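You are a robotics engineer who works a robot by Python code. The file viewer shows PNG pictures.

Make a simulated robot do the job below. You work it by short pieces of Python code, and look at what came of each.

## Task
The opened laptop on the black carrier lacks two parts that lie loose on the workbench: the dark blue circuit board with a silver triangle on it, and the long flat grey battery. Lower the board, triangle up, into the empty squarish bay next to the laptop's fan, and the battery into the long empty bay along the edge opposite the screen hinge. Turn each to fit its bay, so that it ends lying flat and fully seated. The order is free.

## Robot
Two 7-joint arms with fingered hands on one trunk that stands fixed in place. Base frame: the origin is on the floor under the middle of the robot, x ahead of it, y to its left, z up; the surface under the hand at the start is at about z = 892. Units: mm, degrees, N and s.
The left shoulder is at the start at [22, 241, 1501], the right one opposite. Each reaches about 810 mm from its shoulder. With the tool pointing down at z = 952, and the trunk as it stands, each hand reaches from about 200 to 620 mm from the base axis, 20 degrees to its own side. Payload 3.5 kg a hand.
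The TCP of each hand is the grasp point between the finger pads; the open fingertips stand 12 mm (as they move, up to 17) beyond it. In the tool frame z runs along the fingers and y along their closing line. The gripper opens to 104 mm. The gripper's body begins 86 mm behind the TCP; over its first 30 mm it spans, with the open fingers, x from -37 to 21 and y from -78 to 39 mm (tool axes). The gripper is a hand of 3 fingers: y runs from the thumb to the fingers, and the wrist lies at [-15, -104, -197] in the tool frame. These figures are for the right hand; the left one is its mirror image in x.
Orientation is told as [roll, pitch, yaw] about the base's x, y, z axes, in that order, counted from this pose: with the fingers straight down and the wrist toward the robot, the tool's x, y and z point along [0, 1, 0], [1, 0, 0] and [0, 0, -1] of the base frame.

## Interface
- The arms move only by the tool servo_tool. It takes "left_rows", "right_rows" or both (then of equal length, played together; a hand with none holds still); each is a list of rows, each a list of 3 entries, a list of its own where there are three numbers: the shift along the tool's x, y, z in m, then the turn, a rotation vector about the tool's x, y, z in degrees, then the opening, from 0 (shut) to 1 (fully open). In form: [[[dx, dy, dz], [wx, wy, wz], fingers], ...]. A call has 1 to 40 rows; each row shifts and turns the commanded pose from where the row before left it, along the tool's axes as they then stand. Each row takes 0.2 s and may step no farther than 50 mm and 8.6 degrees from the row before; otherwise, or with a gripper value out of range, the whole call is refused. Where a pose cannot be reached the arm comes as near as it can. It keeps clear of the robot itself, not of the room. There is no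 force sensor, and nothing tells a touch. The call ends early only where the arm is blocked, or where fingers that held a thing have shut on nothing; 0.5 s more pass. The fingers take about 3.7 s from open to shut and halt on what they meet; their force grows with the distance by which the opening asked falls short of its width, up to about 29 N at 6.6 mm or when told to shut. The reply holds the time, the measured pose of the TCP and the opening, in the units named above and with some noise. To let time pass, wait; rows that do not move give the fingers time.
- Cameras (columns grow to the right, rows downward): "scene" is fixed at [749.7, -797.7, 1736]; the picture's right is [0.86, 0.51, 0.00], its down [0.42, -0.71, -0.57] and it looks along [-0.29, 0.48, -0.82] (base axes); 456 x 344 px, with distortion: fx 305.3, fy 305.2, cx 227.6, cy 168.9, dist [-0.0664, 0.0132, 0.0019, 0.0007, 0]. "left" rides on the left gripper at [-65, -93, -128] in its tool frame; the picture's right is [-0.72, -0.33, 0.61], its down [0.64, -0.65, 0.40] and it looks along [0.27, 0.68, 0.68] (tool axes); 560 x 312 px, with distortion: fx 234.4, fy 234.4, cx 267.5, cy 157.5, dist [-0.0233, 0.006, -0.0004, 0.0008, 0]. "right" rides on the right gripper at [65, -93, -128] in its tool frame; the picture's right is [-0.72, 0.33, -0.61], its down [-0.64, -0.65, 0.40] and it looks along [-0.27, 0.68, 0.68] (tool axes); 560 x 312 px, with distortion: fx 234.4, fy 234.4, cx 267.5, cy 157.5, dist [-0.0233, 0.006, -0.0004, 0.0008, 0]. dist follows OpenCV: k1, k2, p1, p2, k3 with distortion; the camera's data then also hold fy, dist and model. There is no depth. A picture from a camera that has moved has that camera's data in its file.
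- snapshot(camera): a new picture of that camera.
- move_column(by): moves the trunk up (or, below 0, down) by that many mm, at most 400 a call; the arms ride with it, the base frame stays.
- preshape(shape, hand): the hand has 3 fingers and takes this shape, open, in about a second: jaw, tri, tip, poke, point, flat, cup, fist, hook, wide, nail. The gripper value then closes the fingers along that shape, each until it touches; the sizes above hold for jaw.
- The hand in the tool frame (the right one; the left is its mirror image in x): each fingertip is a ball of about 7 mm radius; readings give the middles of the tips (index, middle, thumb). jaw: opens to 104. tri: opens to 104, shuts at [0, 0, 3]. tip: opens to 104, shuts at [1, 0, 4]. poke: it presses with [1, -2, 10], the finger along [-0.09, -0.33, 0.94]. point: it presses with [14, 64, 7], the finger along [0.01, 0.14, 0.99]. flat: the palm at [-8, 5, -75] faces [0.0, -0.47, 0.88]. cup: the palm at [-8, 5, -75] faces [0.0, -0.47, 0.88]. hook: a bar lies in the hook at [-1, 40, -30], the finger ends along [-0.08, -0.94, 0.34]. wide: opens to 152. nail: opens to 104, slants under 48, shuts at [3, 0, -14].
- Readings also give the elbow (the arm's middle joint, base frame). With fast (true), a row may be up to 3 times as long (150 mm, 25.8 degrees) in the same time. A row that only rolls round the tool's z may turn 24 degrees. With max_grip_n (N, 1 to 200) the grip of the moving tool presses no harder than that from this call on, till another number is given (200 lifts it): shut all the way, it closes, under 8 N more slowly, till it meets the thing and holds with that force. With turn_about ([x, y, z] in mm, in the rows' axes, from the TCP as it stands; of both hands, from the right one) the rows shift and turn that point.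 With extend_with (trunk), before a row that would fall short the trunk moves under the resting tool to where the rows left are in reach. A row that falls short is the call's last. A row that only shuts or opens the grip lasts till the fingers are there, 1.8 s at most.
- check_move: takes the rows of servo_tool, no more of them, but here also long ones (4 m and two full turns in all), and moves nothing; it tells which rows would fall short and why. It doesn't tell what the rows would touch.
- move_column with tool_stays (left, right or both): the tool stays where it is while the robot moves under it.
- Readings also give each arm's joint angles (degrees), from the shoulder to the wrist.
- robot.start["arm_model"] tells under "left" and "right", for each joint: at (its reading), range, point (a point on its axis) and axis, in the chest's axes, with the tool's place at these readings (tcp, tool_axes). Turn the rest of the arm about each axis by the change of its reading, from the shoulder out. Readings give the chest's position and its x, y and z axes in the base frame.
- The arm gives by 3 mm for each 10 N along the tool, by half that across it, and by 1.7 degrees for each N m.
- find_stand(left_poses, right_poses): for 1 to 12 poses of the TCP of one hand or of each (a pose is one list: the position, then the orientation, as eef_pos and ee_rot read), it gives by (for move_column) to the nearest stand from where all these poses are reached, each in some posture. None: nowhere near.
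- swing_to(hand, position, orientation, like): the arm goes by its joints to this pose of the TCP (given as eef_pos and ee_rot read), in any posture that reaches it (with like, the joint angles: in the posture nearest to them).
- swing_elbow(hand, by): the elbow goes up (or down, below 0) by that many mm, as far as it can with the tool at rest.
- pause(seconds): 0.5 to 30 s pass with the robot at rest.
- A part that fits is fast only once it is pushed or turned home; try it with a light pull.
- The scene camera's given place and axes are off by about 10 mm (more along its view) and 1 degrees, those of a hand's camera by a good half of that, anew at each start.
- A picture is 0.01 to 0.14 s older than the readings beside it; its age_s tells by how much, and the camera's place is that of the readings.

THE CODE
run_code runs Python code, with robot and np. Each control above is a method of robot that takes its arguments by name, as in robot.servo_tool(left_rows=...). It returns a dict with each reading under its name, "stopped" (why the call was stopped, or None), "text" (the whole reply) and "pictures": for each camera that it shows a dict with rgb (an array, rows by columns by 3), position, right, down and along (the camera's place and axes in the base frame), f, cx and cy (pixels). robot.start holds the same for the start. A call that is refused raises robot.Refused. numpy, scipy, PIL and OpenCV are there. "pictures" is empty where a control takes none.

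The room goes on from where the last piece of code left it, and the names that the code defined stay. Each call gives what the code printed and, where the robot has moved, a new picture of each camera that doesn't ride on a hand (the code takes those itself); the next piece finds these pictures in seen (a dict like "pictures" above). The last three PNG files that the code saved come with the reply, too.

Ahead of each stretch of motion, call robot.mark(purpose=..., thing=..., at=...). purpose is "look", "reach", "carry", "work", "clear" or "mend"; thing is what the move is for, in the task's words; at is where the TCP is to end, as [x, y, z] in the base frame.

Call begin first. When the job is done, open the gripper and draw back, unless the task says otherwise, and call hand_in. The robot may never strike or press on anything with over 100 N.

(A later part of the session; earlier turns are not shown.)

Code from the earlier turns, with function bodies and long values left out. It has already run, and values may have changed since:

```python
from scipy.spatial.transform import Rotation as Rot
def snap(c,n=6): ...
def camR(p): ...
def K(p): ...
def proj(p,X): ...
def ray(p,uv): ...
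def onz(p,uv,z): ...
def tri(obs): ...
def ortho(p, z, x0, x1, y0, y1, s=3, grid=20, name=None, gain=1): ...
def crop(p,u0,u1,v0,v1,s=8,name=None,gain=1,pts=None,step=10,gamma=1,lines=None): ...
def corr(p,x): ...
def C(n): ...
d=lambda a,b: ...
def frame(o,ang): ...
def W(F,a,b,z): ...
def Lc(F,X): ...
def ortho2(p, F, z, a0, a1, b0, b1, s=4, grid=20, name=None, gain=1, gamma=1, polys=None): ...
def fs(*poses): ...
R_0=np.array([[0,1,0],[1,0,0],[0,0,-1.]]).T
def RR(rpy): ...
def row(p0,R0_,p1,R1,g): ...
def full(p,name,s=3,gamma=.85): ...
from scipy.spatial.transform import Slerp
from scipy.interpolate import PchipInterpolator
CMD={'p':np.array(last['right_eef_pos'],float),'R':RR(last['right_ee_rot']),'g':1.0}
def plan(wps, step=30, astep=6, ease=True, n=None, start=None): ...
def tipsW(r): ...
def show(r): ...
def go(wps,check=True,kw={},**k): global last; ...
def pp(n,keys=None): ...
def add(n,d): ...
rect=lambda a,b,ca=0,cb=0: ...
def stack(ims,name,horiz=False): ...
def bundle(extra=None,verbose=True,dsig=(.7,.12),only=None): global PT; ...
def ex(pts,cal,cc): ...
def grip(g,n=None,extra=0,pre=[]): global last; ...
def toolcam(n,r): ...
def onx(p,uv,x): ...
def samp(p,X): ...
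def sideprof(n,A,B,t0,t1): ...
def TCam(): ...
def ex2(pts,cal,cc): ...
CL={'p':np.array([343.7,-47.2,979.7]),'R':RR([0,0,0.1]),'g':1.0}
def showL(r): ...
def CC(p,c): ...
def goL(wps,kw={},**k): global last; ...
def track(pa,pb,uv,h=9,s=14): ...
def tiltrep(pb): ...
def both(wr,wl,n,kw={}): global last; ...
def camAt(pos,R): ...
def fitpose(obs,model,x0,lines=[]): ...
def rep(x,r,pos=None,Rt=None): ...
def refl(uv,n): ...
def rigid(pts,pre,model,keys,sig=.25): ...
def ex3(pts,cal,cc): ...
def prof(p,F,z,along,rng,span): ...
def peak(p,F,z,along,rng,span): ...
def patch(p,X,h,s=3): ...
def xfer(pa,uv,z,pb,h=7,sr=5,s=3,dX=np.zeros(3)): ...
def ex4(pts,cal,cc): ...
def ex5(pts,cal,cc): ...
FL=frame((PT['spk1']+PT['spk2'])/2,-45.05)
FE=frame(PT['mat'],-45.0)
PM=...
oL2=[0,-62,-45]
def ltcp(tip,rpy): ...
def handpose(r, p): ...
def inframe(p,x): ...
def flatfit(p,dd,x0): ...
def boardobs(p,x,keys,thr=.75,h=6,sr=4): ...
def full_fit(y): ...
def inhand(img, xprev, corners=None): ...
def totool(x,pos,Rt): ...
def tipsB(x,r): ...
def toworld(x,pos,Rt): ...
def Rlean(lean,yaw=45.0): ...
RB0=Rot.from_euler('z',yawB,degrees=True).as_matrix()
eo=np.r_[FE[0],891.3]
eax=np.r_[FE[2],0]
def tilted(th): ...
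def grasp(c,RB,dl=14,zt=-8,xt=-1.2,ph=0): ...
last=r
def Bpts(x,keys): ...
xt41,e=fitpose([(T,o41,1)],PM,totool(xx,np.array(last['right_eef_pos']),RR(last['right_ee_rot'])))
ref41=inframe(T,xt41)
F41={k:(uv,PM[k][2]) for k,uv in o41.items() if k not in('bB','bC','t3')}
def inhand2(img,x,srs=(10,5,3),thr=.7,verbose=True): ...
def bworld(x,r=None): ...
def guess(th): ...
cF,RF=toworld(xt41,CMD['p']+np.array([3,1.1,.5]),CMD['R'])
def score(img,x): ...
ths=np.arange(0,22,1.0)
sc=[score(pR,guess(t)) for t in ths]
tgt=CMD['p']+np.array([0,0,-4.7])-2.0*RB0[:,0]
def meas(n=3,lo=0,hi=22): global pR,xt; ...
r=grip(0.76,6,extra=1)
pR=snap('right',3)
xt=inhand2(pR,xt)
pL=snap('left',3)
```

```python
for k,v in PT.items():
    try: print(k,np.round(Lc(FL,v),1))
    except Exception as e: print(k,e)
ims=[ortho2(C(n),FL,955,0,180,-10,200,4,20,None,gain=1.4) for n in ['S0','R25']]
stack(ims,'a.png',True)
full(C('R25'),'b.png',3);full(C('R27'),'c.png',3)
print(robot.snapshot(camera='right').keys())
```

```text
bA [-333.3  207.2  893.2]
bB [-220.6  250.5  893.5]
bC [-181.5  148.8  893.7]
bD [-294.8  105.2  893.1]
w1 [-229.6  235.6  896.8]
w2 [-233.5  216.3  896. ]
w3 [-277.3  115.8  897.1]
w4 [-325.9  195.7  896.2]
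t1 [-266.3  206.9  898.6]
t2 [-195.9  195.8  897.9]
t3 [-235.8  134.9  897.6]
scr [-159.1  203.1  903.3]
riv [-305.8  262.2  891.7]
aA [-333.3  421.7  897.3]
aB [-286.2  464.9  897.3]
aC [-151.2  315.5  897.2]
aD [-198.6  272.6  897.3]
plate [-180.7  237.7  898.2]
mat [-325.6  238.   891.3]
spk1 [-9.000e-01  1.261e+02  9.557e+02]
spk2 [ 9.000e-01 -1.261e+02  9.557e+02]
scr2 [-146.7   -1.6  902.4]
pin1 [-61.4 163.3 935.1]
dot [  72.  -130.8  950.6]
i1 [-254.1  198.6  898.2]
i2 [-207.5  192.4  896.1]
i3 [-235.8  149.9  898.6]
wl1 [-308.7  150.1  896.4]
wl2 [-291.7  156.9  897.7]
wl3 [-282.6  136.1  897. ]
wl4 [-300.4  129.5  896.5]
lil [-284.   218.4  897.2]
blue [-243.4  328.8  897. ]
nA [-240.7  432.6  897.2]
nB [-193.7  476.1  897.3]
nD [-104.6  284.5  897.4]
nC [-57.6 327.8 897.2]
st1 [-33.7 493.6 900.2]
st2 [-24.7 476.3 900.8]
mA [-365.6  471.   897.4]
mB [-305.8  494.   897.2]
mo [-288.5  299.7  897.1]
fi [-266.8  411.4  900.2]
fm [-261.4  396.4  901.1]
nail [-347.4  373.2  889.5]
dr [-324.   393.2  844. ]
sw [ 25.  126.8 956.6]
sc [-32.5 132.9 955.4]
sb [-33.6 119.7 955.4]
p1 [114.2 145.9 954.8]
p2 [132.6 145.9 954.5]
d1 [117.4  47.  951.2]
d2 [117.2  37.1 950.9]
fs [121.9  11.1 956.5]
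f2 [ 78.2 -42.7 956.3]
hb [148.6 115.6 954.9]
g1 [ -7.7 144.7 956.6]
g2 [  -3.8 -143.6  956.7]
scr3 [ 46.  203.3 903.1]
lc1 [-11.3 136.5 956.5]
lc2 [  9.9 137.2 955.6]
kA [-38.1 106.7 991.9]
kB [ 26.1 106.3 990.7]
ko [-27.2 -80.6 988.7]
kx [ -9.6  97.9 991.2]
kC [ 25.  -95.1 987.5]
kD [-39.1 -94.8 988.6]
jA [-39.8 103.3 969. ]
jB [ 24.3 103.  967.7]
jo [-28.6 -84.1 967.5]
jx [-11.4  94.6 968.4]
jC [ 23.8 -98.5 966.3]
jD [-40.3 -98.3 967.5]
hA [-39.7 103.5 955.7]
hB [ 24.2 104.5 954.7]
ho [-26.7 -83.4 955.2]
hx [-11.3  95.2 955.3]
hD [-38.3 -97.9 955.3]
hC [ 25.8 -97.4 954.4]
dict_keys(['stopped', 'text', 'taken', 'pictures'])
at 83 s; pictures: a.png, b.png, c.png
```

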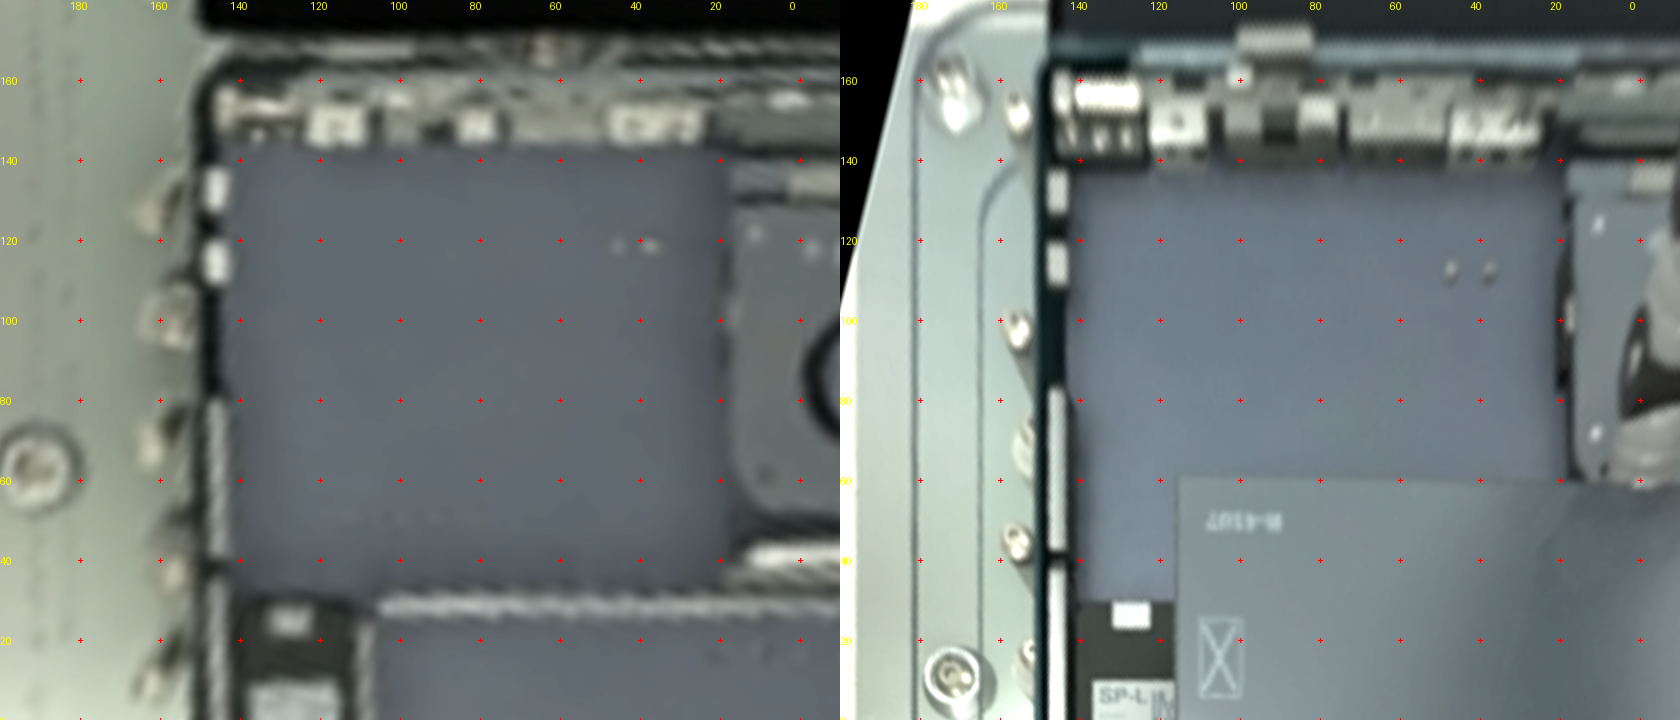

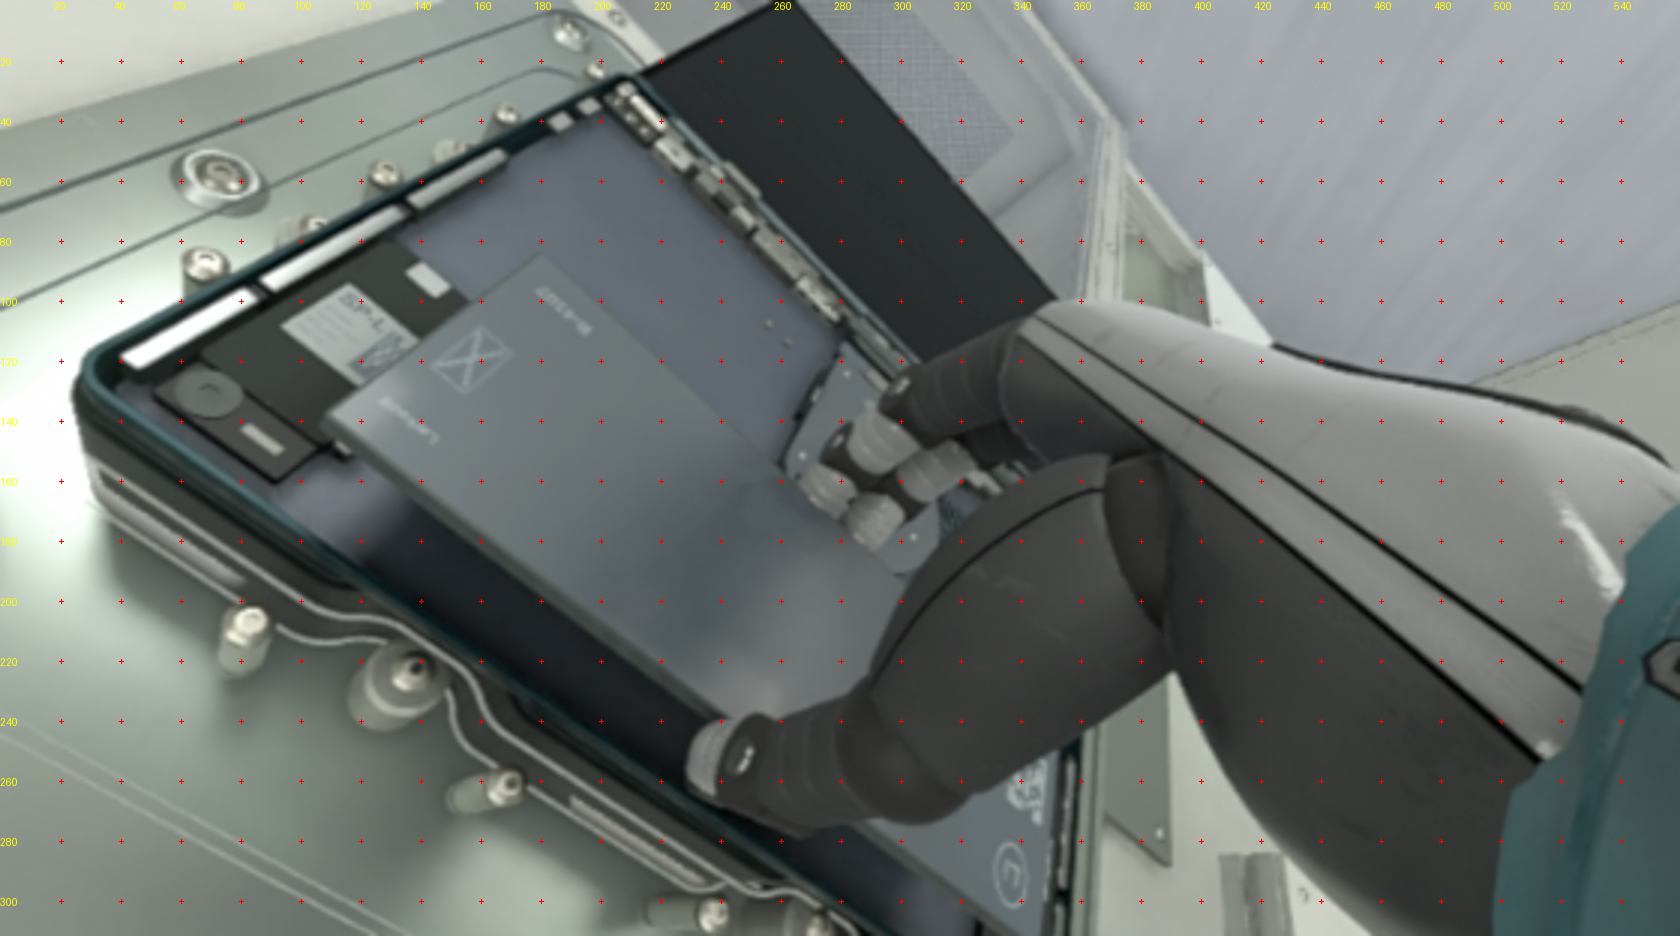

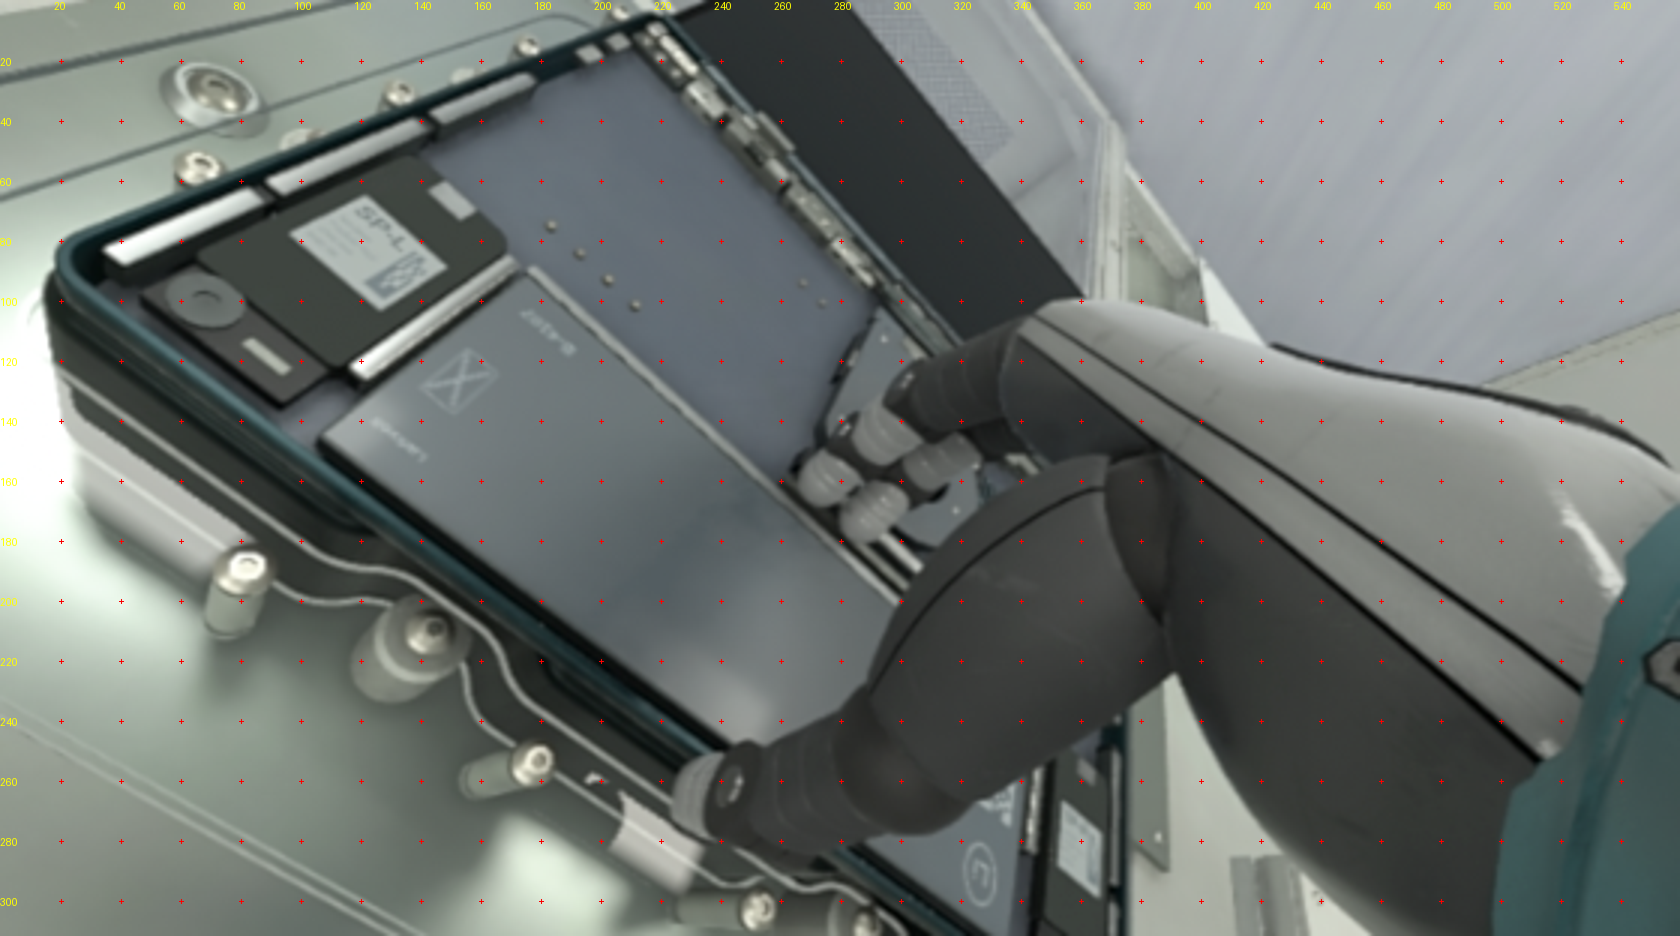

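```python
tl=CL['p']+np.array([-1.5,1.5,7.0])
robot.mark(purpose='clear',thing='dark blue circuit board',at=list(map(float,tl)))
r=goL([(CL['p']+[0,0,3],oL2,1),(tl,oL2,1)],n=6)
show(last)
pR=snap('right',2);xt=inhand2(pR,xt);bworld(xt);full(pR,'a.png',3)
```

```text
left [416.1, -169.0, 846.2] [ 415.  -168.8  846.8] [-0.3, -62.1, -45.0] tips [[426.7, -199.8, 901.3], [385.3, -122.6, 867.8], [396.5, -175.5, 886.4]] [28.0, 9.7, -75.0, 92.9, -90.1, -30.3, 108.7]
t 84.3 stopped None pos [455.0, -271.3, 892.7] cmd [ 453.  -272.5  892.5] rot [-16.6, -8.5, -27.0] w 121.8
  tips [[5.5, 68.2, -2.7], [-10.9, 66.0, -0.1], [-0.3, -67.2, -3.2]] z [903.8 905.6 885.9] q [78.7, 47.8, -88.2, 129.1, 29.5, -114.8, 94.9] elb [289.6, -442.1, 1086.1] chest [57.9, -0.2, 1167.2]
n 19 maxerr 0.81 x [  -2.29   -1.09   -8.87 -165.28    0.44   90.81]
board [ 453.  -269.9  901.6] [ -1.8  -9.1 -27.7] tilt 9.3 tipsB [[69.1, 6.8, -8.7], [67.1, -9.8, -7.0], [-66.2, -0.3, -5.3]]
at 84 s; pictures: scene, a.png
```

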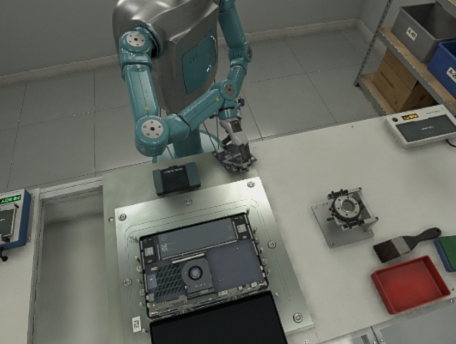

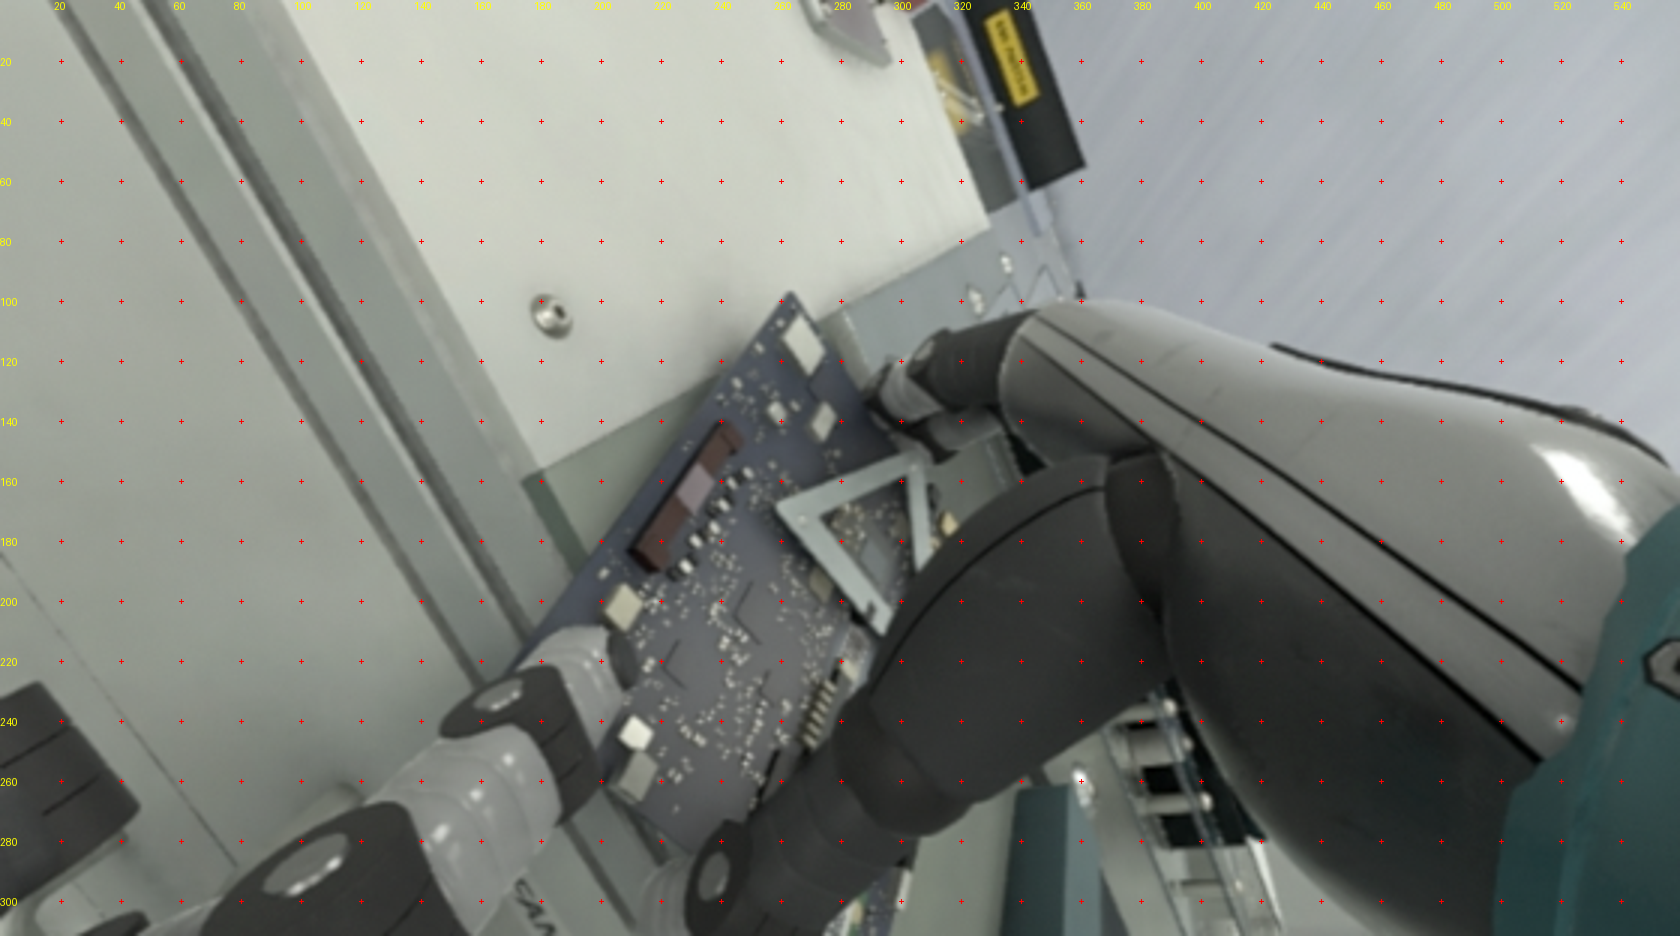

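```python
tl=CL['p']+np.array([-55,70,10.0])
b,eb=plan([(tl,oL2,1)],n=7,start=CL)
a,ea=plan([(CMD['p']+[0,0,7],CMD['R'],0.76)],n=4)
a=[[[0,0,0],[0,0,0],0.76]]*3+a
c=robot.check_move(right_rows=a,left_rows=b)['text'];print(c)
if 'every row is in reach' in c:
    robot.mark(purpose='carry',thing='dark blue circuit board',at=list(map(float,CMD['p']+[2,1.2,7])))
    r=robot.servo_tool(right_rows=a,left_rows=b);last=r
    pR=snap('right',2)
    if not r['stopped']: CMD.update(ea);CL.update(eb)
    else: print(r['text'])
    show(r);showL(r)
    xt=inhand2(pR,xt,srs=(5,3));bworld(xt);full(pR,'a.png',3)
```

```text
every row is in reach
left fingertips at the last pose, as now bent (base frame): [[372.0, -129.0, 911.0], [330.0, -53.0, 878.0], [342.0, -105.0, 897.0]]
right fingertips at the last pose, as now bent (base frame): [[517.0, -296.0, 911.0], [507.0, -310.0, 912.0], [395.0, -240.0, 892.0]]
t 86.2 stopped None pos [454.0, -271.1, 899.4] cmd [ 453.  -272.5  899.5] rot [-16.6, -8.5, -26.9] w 121.8
  tips [[5.5, 68.2, -2.7], [-10.9, 66.0, -0.1], [-0.3, -67.2, -3.2]] z [910.5 912.3 892.6] q [80.9, 48.0, -89.3, 129.7, 31.1, -115.0, 95.7] elb [291.1, -445.7, 1093.8] chest [58.1, -0.3, 1166.8]
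  left [360.7, -97.7, 858.2] [360.  -98.8 856.8] [-0.2, -62.1, -45.0] tips [[371.6, -128.5, 914.2], [329.8, -51.4, 879.9], [341.1, -104.3, 898.4]] [20.3, 24.2, -75.4, 111.2, -90.1, -32.2, 104.2]
n 20 maxerr 1.04 x [  -2.04   -1.34   -8.82 -165.65    0.67   91.06]
board [ 451.9 -269.4  908.1] [ -2.1  -9.4 -27.7] tilt 9.7 tipsB [[69.3, 6.8, -8.9], [67.4, -9.7, -7.3], [-65.9, -0.7, -4.8]]
at 86 s; pictures: scene, a.png
```

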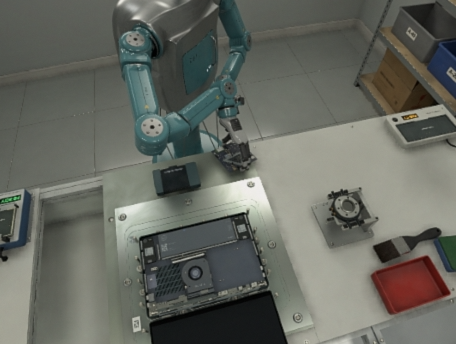

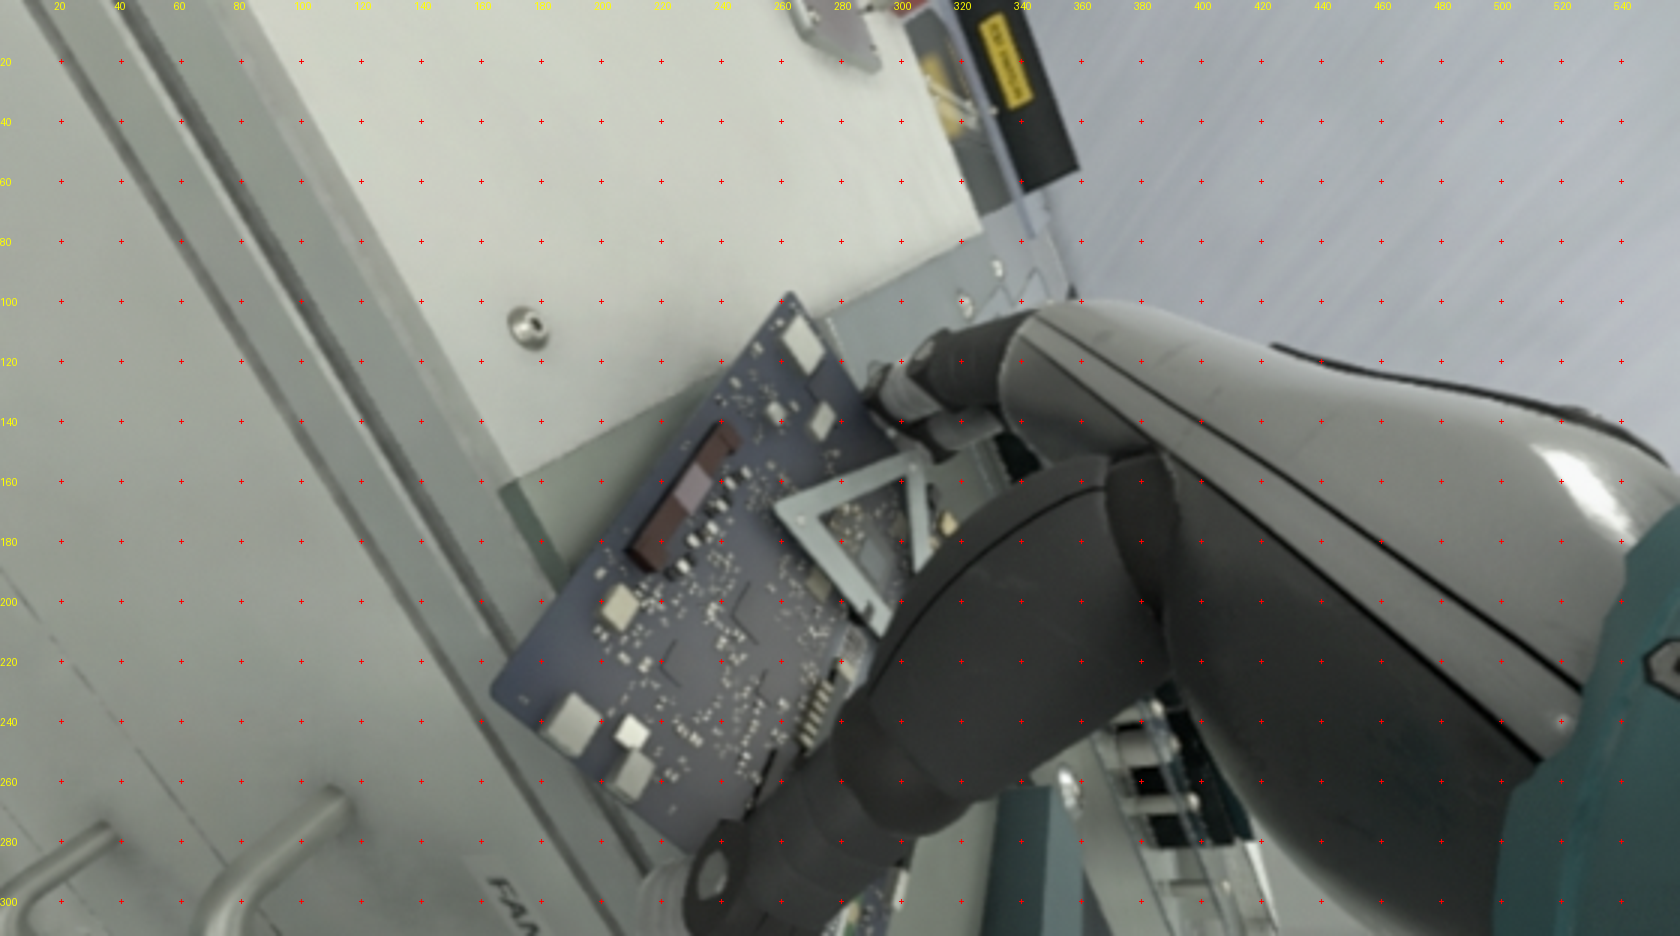

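```python
def bpose(a,b,z,rho,psi=0,yaw=44.95,x=None):
    x=xt if x is None else x
    RB=Rot.from_euler('xyz',[-rho,-psi,yaw],degrees=True).as_matrix()
    Rt=RB@Rot.from_euler('xyz',x[3:],degrees=True).as_matrix().T
    return W(FL,a,b,z)-Rt@x[:3],Rt
rpy=lambda R:Rot.from_matrix(R@R_0.T).as_euler('xyz',degrees=True)
oR=np.array([1.8,1.3,0.1])
print(Lc(FL,[451.9,-269.4,908.1]))
for rho in [0,4,8,10,12]:
    p,R=bpose(87.5,95,962,rho);print(rho,np.round(p),np.round(rpy(R),1),robot.find_stand(right_poses=[list(map(float,p))+list(map(float,rpy(R)))])['text'][:150])
def plan2(wps,n):
    # smooth start and stop (no velocity step)
    st=CMD;ps=[st['p']]+[np.array(w[0],float) for w in wps];Rs=[st['R']]+[w[1] for w in wps];gs=[st['g']]+[w[2] for w in wps]
    s=np.r_[0,np.cumsum([max(np.linalg.norm(ps[i+1]-ps[i]),1e-3) for i in range(len(wps))])]
    u=(np.arange(n)+.5)/n;v=np.minimum(1,np.minimum(u,1-u)/.3);v=np.sin(v*np.pi/2)**1.5;t=np.clip(np.cumsum(v)/v.sum()*s[-1],0,s[-1])
    P_=PchipInterpolator(s,np.array(ps))(t);Rm=Slerp(s,Rot.from_matrix(Rs))(t).as_matrix();G=np.interp(t,s,gs)
    rows=[];p,R=st['p'],st['R']
    for i in range(n): rows.append(row(p,R,P_[i],Rm[i],G[i]));p,R=P_[i],Rm[i]
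    return rows,{'p':p,'R':R,'g':G[-1]},P_,Rm
def wp(*a,g=0.76,**k):
    p,R=bpose(*a,**k);return (p-oR,R,g)
for rho in [10,11,12,13]:
    wps=[wp(-270,176,935,2,6,-24),wp(-165,148,998,3,1,-2),wp(20,106,1003,9,0,35),wp(87.5,95,985,rho)]
    rows,end,P_,Rm=plan2(wps,24)
    r2,_=plan([wp(87.5,95,966,rho,2),wp(87.5,95,960,rho,-2)],n=4,start=end)
    print(rho,robot.check_move(right_rows=rows+r2)['text'][:400])
for p,R in zip(P_,Rm):
    c,RB=toworld(xt,p+oR,R);cs=np.array([Lc(FL,c+RB@np.array(PM[k])) for k in['bA','bB','bC','bD']])
    print(np.round(Lc(FL,c)),'amax',round(cs[:,0].max()),'bmin',round(cs[:,1].min()),'zmin',round(cs[:,2].min()-2),'tips',np.round((p+oR+np.array(last['right_fingertips'])@R.T)[:,2].min()-8.5),'tilt',round(np.degrees(np.arccos(RB[2,2])),1))
print(Lc(FL,W(FE,100,-165,0)))
```

```text
[-280.45279409  178.4110563   908.1       ]
0 [ 654. -588.  953.] [-14.3   0.9  45.8] by: None
4 [ 654. -588.  953.] [-18.3   1.   45.8] by: None
8 [ 655. -589.  953.] [-22.3   1.   45.7] by: None
10 [ 655. -589.  953.] [-24.3   1.   45.6] by: None
12 [ 655. -589.  953.] [-26.3   1.1  45.6] by: None
10 right hand would fall short: row 23 (row 23: the arm is stretched; short by 5.0 mm and 0.0 degrees; the last pose is in reach with the trunk moved by -50.0 mm; with extend_with the robot looks for a place from which the rows are in reach)
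right fingertips at the last pose, as now bent (base frame): [[697.0, -536.0, 948.0], [707.0, -550.0, 952.0], [607.0, -636.0, 957.0]]
11 right hand would fall short: row 23 (row 23: the arm is stretched; short by 5.0 mm and 0.0 degrees; the last pose is in reach with the trunk moved by -50.0 mm; with extend_with the robot looks for a place from which the rows are in reach)
right fingertips at the last pose, as now bent (base frame): [[698.0, -536.0, 948.0], [708.0, -550.0, 952.0], [608.0, -636.0, 957.0]]
12 every row is in reach
right fingertips at the last pose, as now bent (base frame): [[698.0, -536.0, 948.0], [708.0, -550.0, 953.0], [607.0, -636.0, 957.0]]
13 every row is in reach
right fingertips at the last pose, as now bent (base frame): [[698.0, -536.0, 948.0], [708.0, -550.0, 953.0], [608.0, -636.0, 958.0]]
[-280.  179.  909.] amax -207 bmin 109 zmin 895 tips 885.0 tilt 9.7
[-278.  178.  914.] amax -205 bmin 108 zmin 900 tips 890.0 tilt 9.2
[-276.  178.  923.] amax -201 bmin 106 zmin 910 tips 900.0 tilt 8.1
[-270.  176.  934.] amax -195 bmin 104 zmin 924 tips 914.0 tilt 6.4
[-261.  173.  947.] amax -184 bmin 99 zmin 937 tips 928.0 tilt 5.8
[-246.  169.  962.] amax -167 bmin 93 zmin 952 tips 943.0 tilt 5.2
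[-226.  164.  976.] amax -146 bmin 85 zmin 968 tips 959.0 tilt 4.5
[-203.  158.  988.] amax -122 bmin 78 zmin 980 tips 971.0 tilt 3.9
[-180.  152.  996.] amax -99 bmin 71 zmin 989 tips 980.0 tilt 3.4
[-159.  146.  998.] amax -77 bmin 65 zmin 992 tips 982.0 tilt 3.4
[-137.  141. 1000.] amax -56 bmin 60 zmin 993 tips 983.0 tilt 4.1
[-115.  136. 1000.] amax -35 bmin 55 zmin 993 tips 984.0 tilt 4.9
[ -92.  130. 1001.] amax -14 bmin 50 zmin 993 tips 985.0 tilt 5.6
[ -68.  125. 1002.] amax 8 bmin 46 zmin 993 tips 985.0 tilt 6.3
[ -45.  119. 1002.] amax 29 bmin 43 zmin 993 tips 985.0 tilt 7.1
[ -21.  114. 1003.] amax 49 bmin 40 zmin 993 tips 985.0 tilt 7.8
[   2.  109. 1003.] amax 69 bmin 38 zmin 993 tips 985.0 tilt 8.5
[  24.  105. 1003.] amax 87 bmin 37 zmin 992 tips 985.0 tilt 9.3
[  45.  102. 1000.] amax 105 bmin 35 zmin 988 tips 981.0 tilt 10.5
[ 62.  99. 994.] amax 119 bmin 35 zmin 981 tips 976.0 tilt 11.5
[ 74.  97. 990.] amax 130 bmin 35 zmin 976 tips 971.0 tilt 12.2
[ 83.  96. 987.] amax 137 bmin 34 zmin 973 tips 968.0 tilt 12.7
[ 87.  95. 985.] amax 140 bmin 34 zmin 971 tips 967.0 tilt 13.0
[ 88.  95. 985.] amax 141 bmin 34 zmin 971 tips 966.0 tilt 13.0
[-225.4641304    73.05690261    0.        ]
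at 86 s; pictures: scene
```

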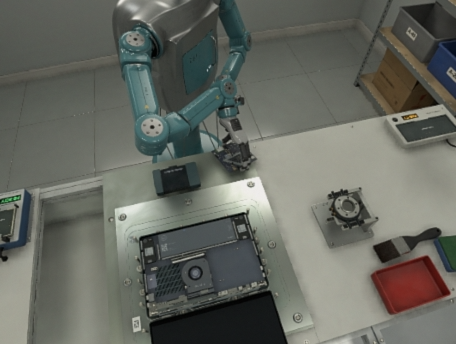

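```python
rho=13
wps=[wp(-270,176,935,2,6,-24),wp(-165,148,995,3,1,-2),wp(20,106,997,9,0,35),wp(87.5,95,985,rho)]
rows,end,P_,Rm=plan2(wps,24)
c=robot.check_move(right_rows=rows)['text'];print(c[:200])
if 'every row is in reach' in c:
    robot.mark(purpose='carry',thing='dark blue circuit board',at=list(map(float,end['p']+oR)))
    r=robot.servo_tool(right_rows=rows);last=r
    pR=snap('right',3);pS=snap('scene',3)
    if not r['stopped']: CMD.update(end)
    else: print(r['text'])
    show(r);full(pR,'a.png',3);crop(pS,130,320,180,330,6,'b.png')
    xt=inhand2(pR,xt,srs=(5,3));c_,R_=bworld(xt);print(Lc(FL,c_))
```

```text
every row is in reach
right fingertips at the last pose, as now bent (base frame): [[698.0, -536.0, 975.0], [708.0, -550.0, 980.0], [608.0, -636.0, 980.0]]
t 91.4 stopped None pos [655.8, -589.5, 977.0] cmd [ 653.4 -590.8  976.1] rot [-27.5, 0.7, 45.8] w 121.6
  tips [[5.5, 68.2, -2.7], [-11.8, 64.0, 0.0], [0.2, -67.9, -3.9]] z [976.  981.7 981.2] q [94.2, 47.6, -66.8, 19.0, 103.5, -62.2, -92.7] elb [298.3, -445.6, 1155.8] chest [58.0, -0.4, 1166.8]
n 17 maxerr 0.61 x [  -1.88   -1.44   -8.59 -166.21    0.57   91.32]
board [ 653.2 -588.9  985.5] [-13.7  -0.4  44.9] tilt 13.7 tipsB [[69.4, 7.2, -8.5], [65.6, -10.4, -7.0], [-66.5, -0.4, -4.0]]
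[ 87.86308007  95.19625027 985.5012109 ]
at 91 s; pictures: scene, a.png, b.png
```

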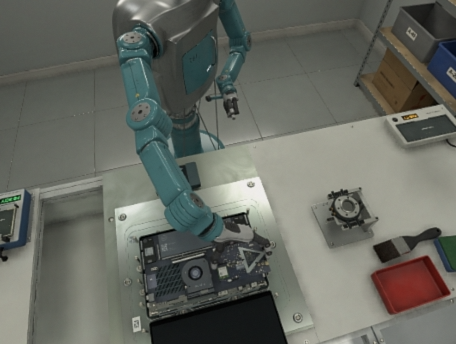

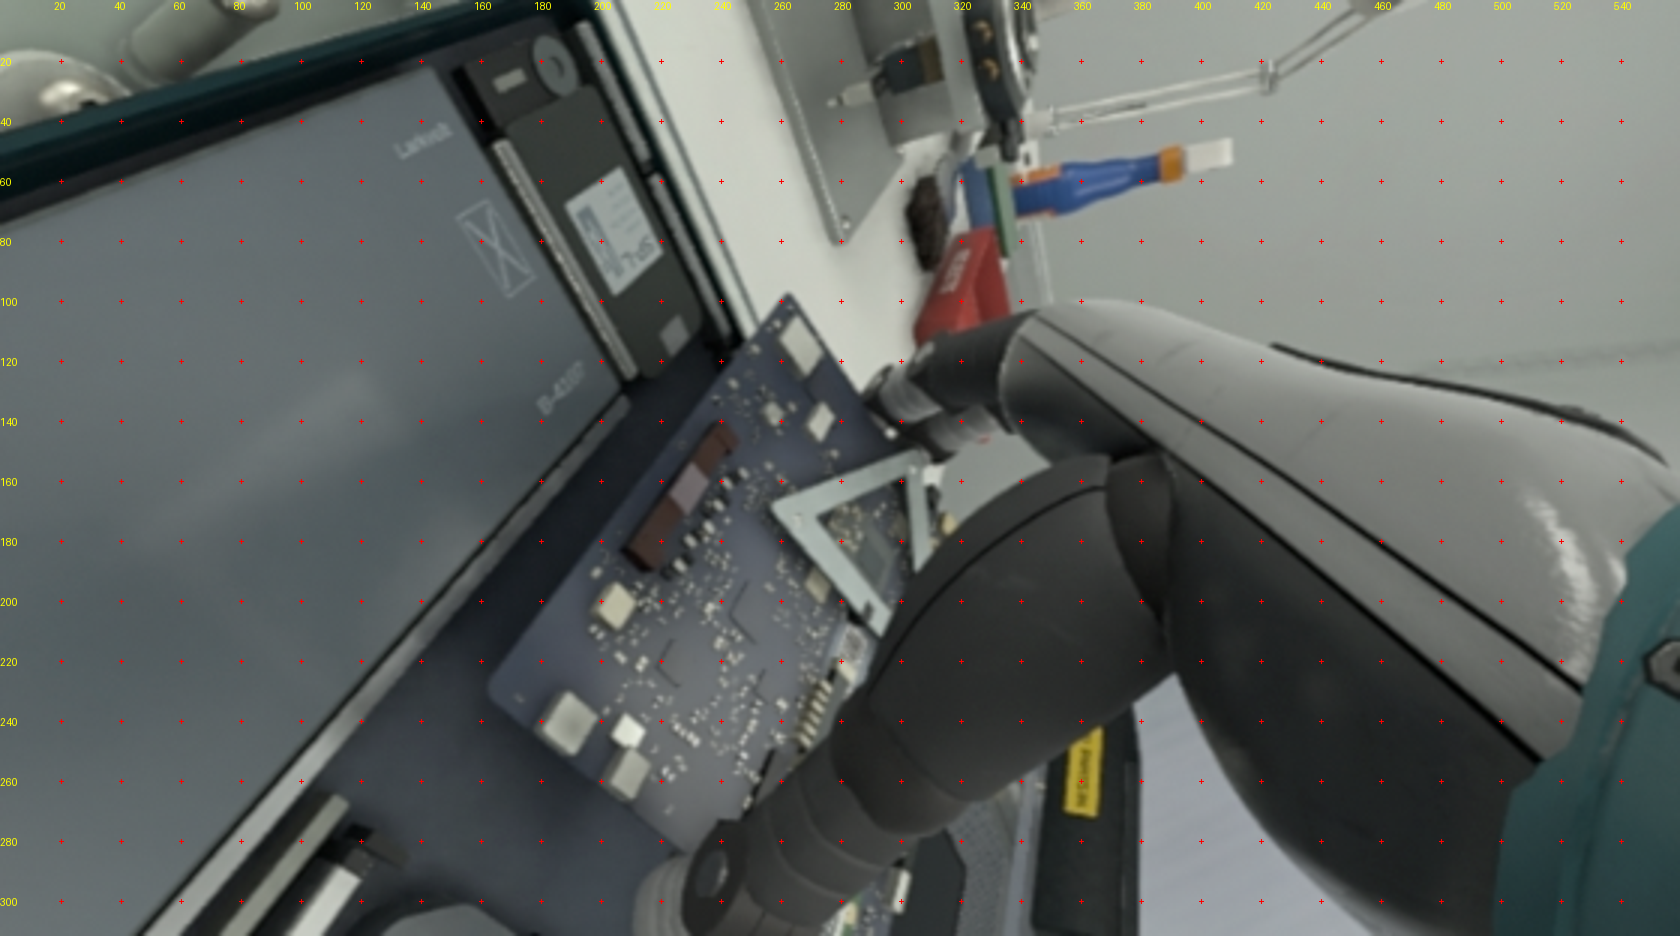

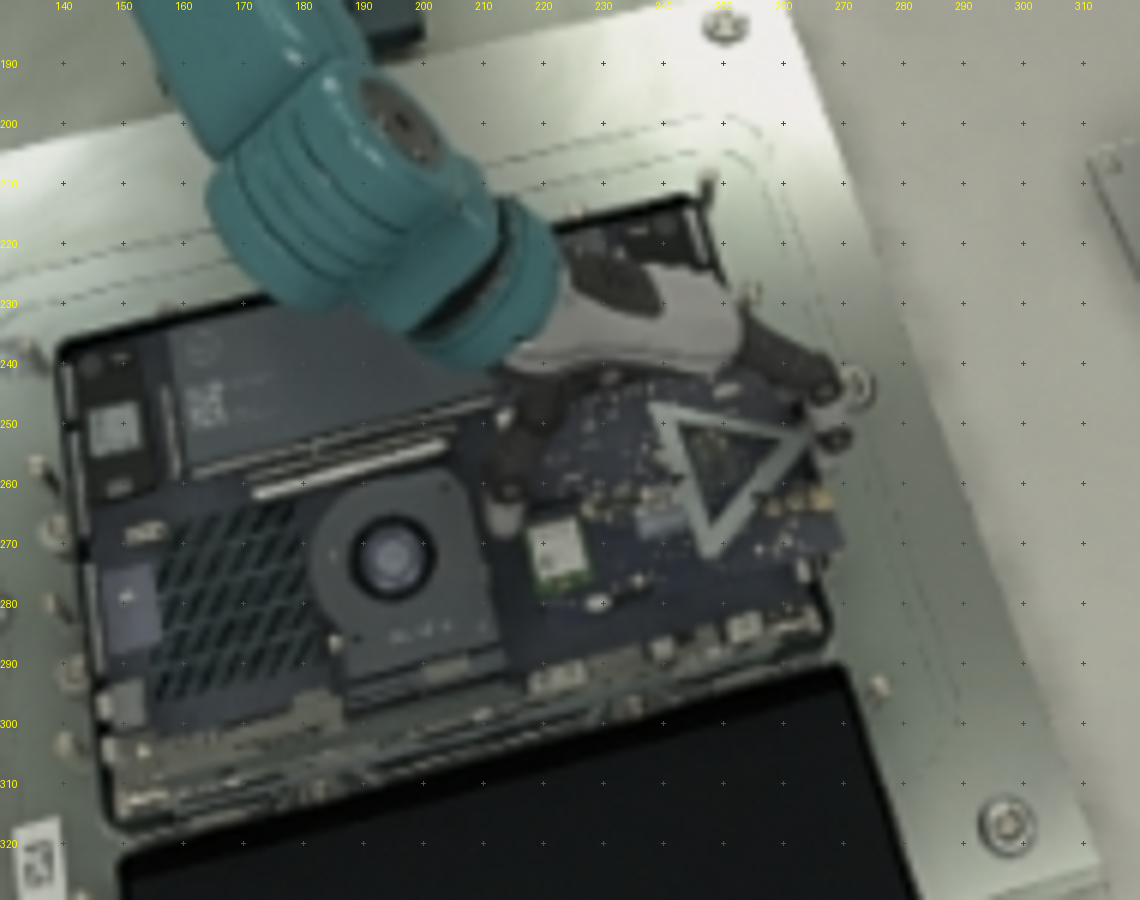

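```python
pR42=pR;pS42=pS;r42=last;xt42=xt.copy()
pos42=np.array(last['right_eef_pos']);R42=RR(last['right_ee_rot'])
p42=camAt(pos42,R42)|{'rgb':pR['rgb']}
print(p42['position'],CC(pR,'right')['position'],rpy(CMD['R']))
ks=['sw','sc','sb','spk1','lc1','lc2','g1','hx','hA','hB']
print(dict(zip(ks,np.round(proj(p42,np.array([PT[k] for k in ks])),1).tolist())))
crop(p42,130,280,0,150,8,'a.png',gain=1.6,pts=proj(p42,np.array([PT[k] for k in ks])))
A=ortho2(p42,FL,955,-50,110,-10,160,5,10,None,gain=1.5);B=ortho2(C('R27'),FL,955,-50,110,-10,160,5,10,None,gain=1.5)
stack([A,B],'b.png',True)
crop(p42,30,230,150,312,7,'c.png',gain=1.8)
```

```text
[ 505.85480031 -573.08930975 1061.78496966] [ 505.77975458 -573.15677266 1060.63145839] [-27.33639755   1.07986353  45.58998924]
{'sw': [222.7, 106.7], 'sc': [182.3, 17.2], 'sb': [167.3, 20.7], 'spk1': [202.9, 72.3], 'lc1': [204.3, 50.4], 'lc2': [218.8, 80.7], 'g1': [213.4, 51.6], 'hx': [162.3, 77.2], 'hA': [139.7, 15.5], 'hB': [203.4, 123.5]}
at 91 s; pictures: a.png, b.png, c.png
```

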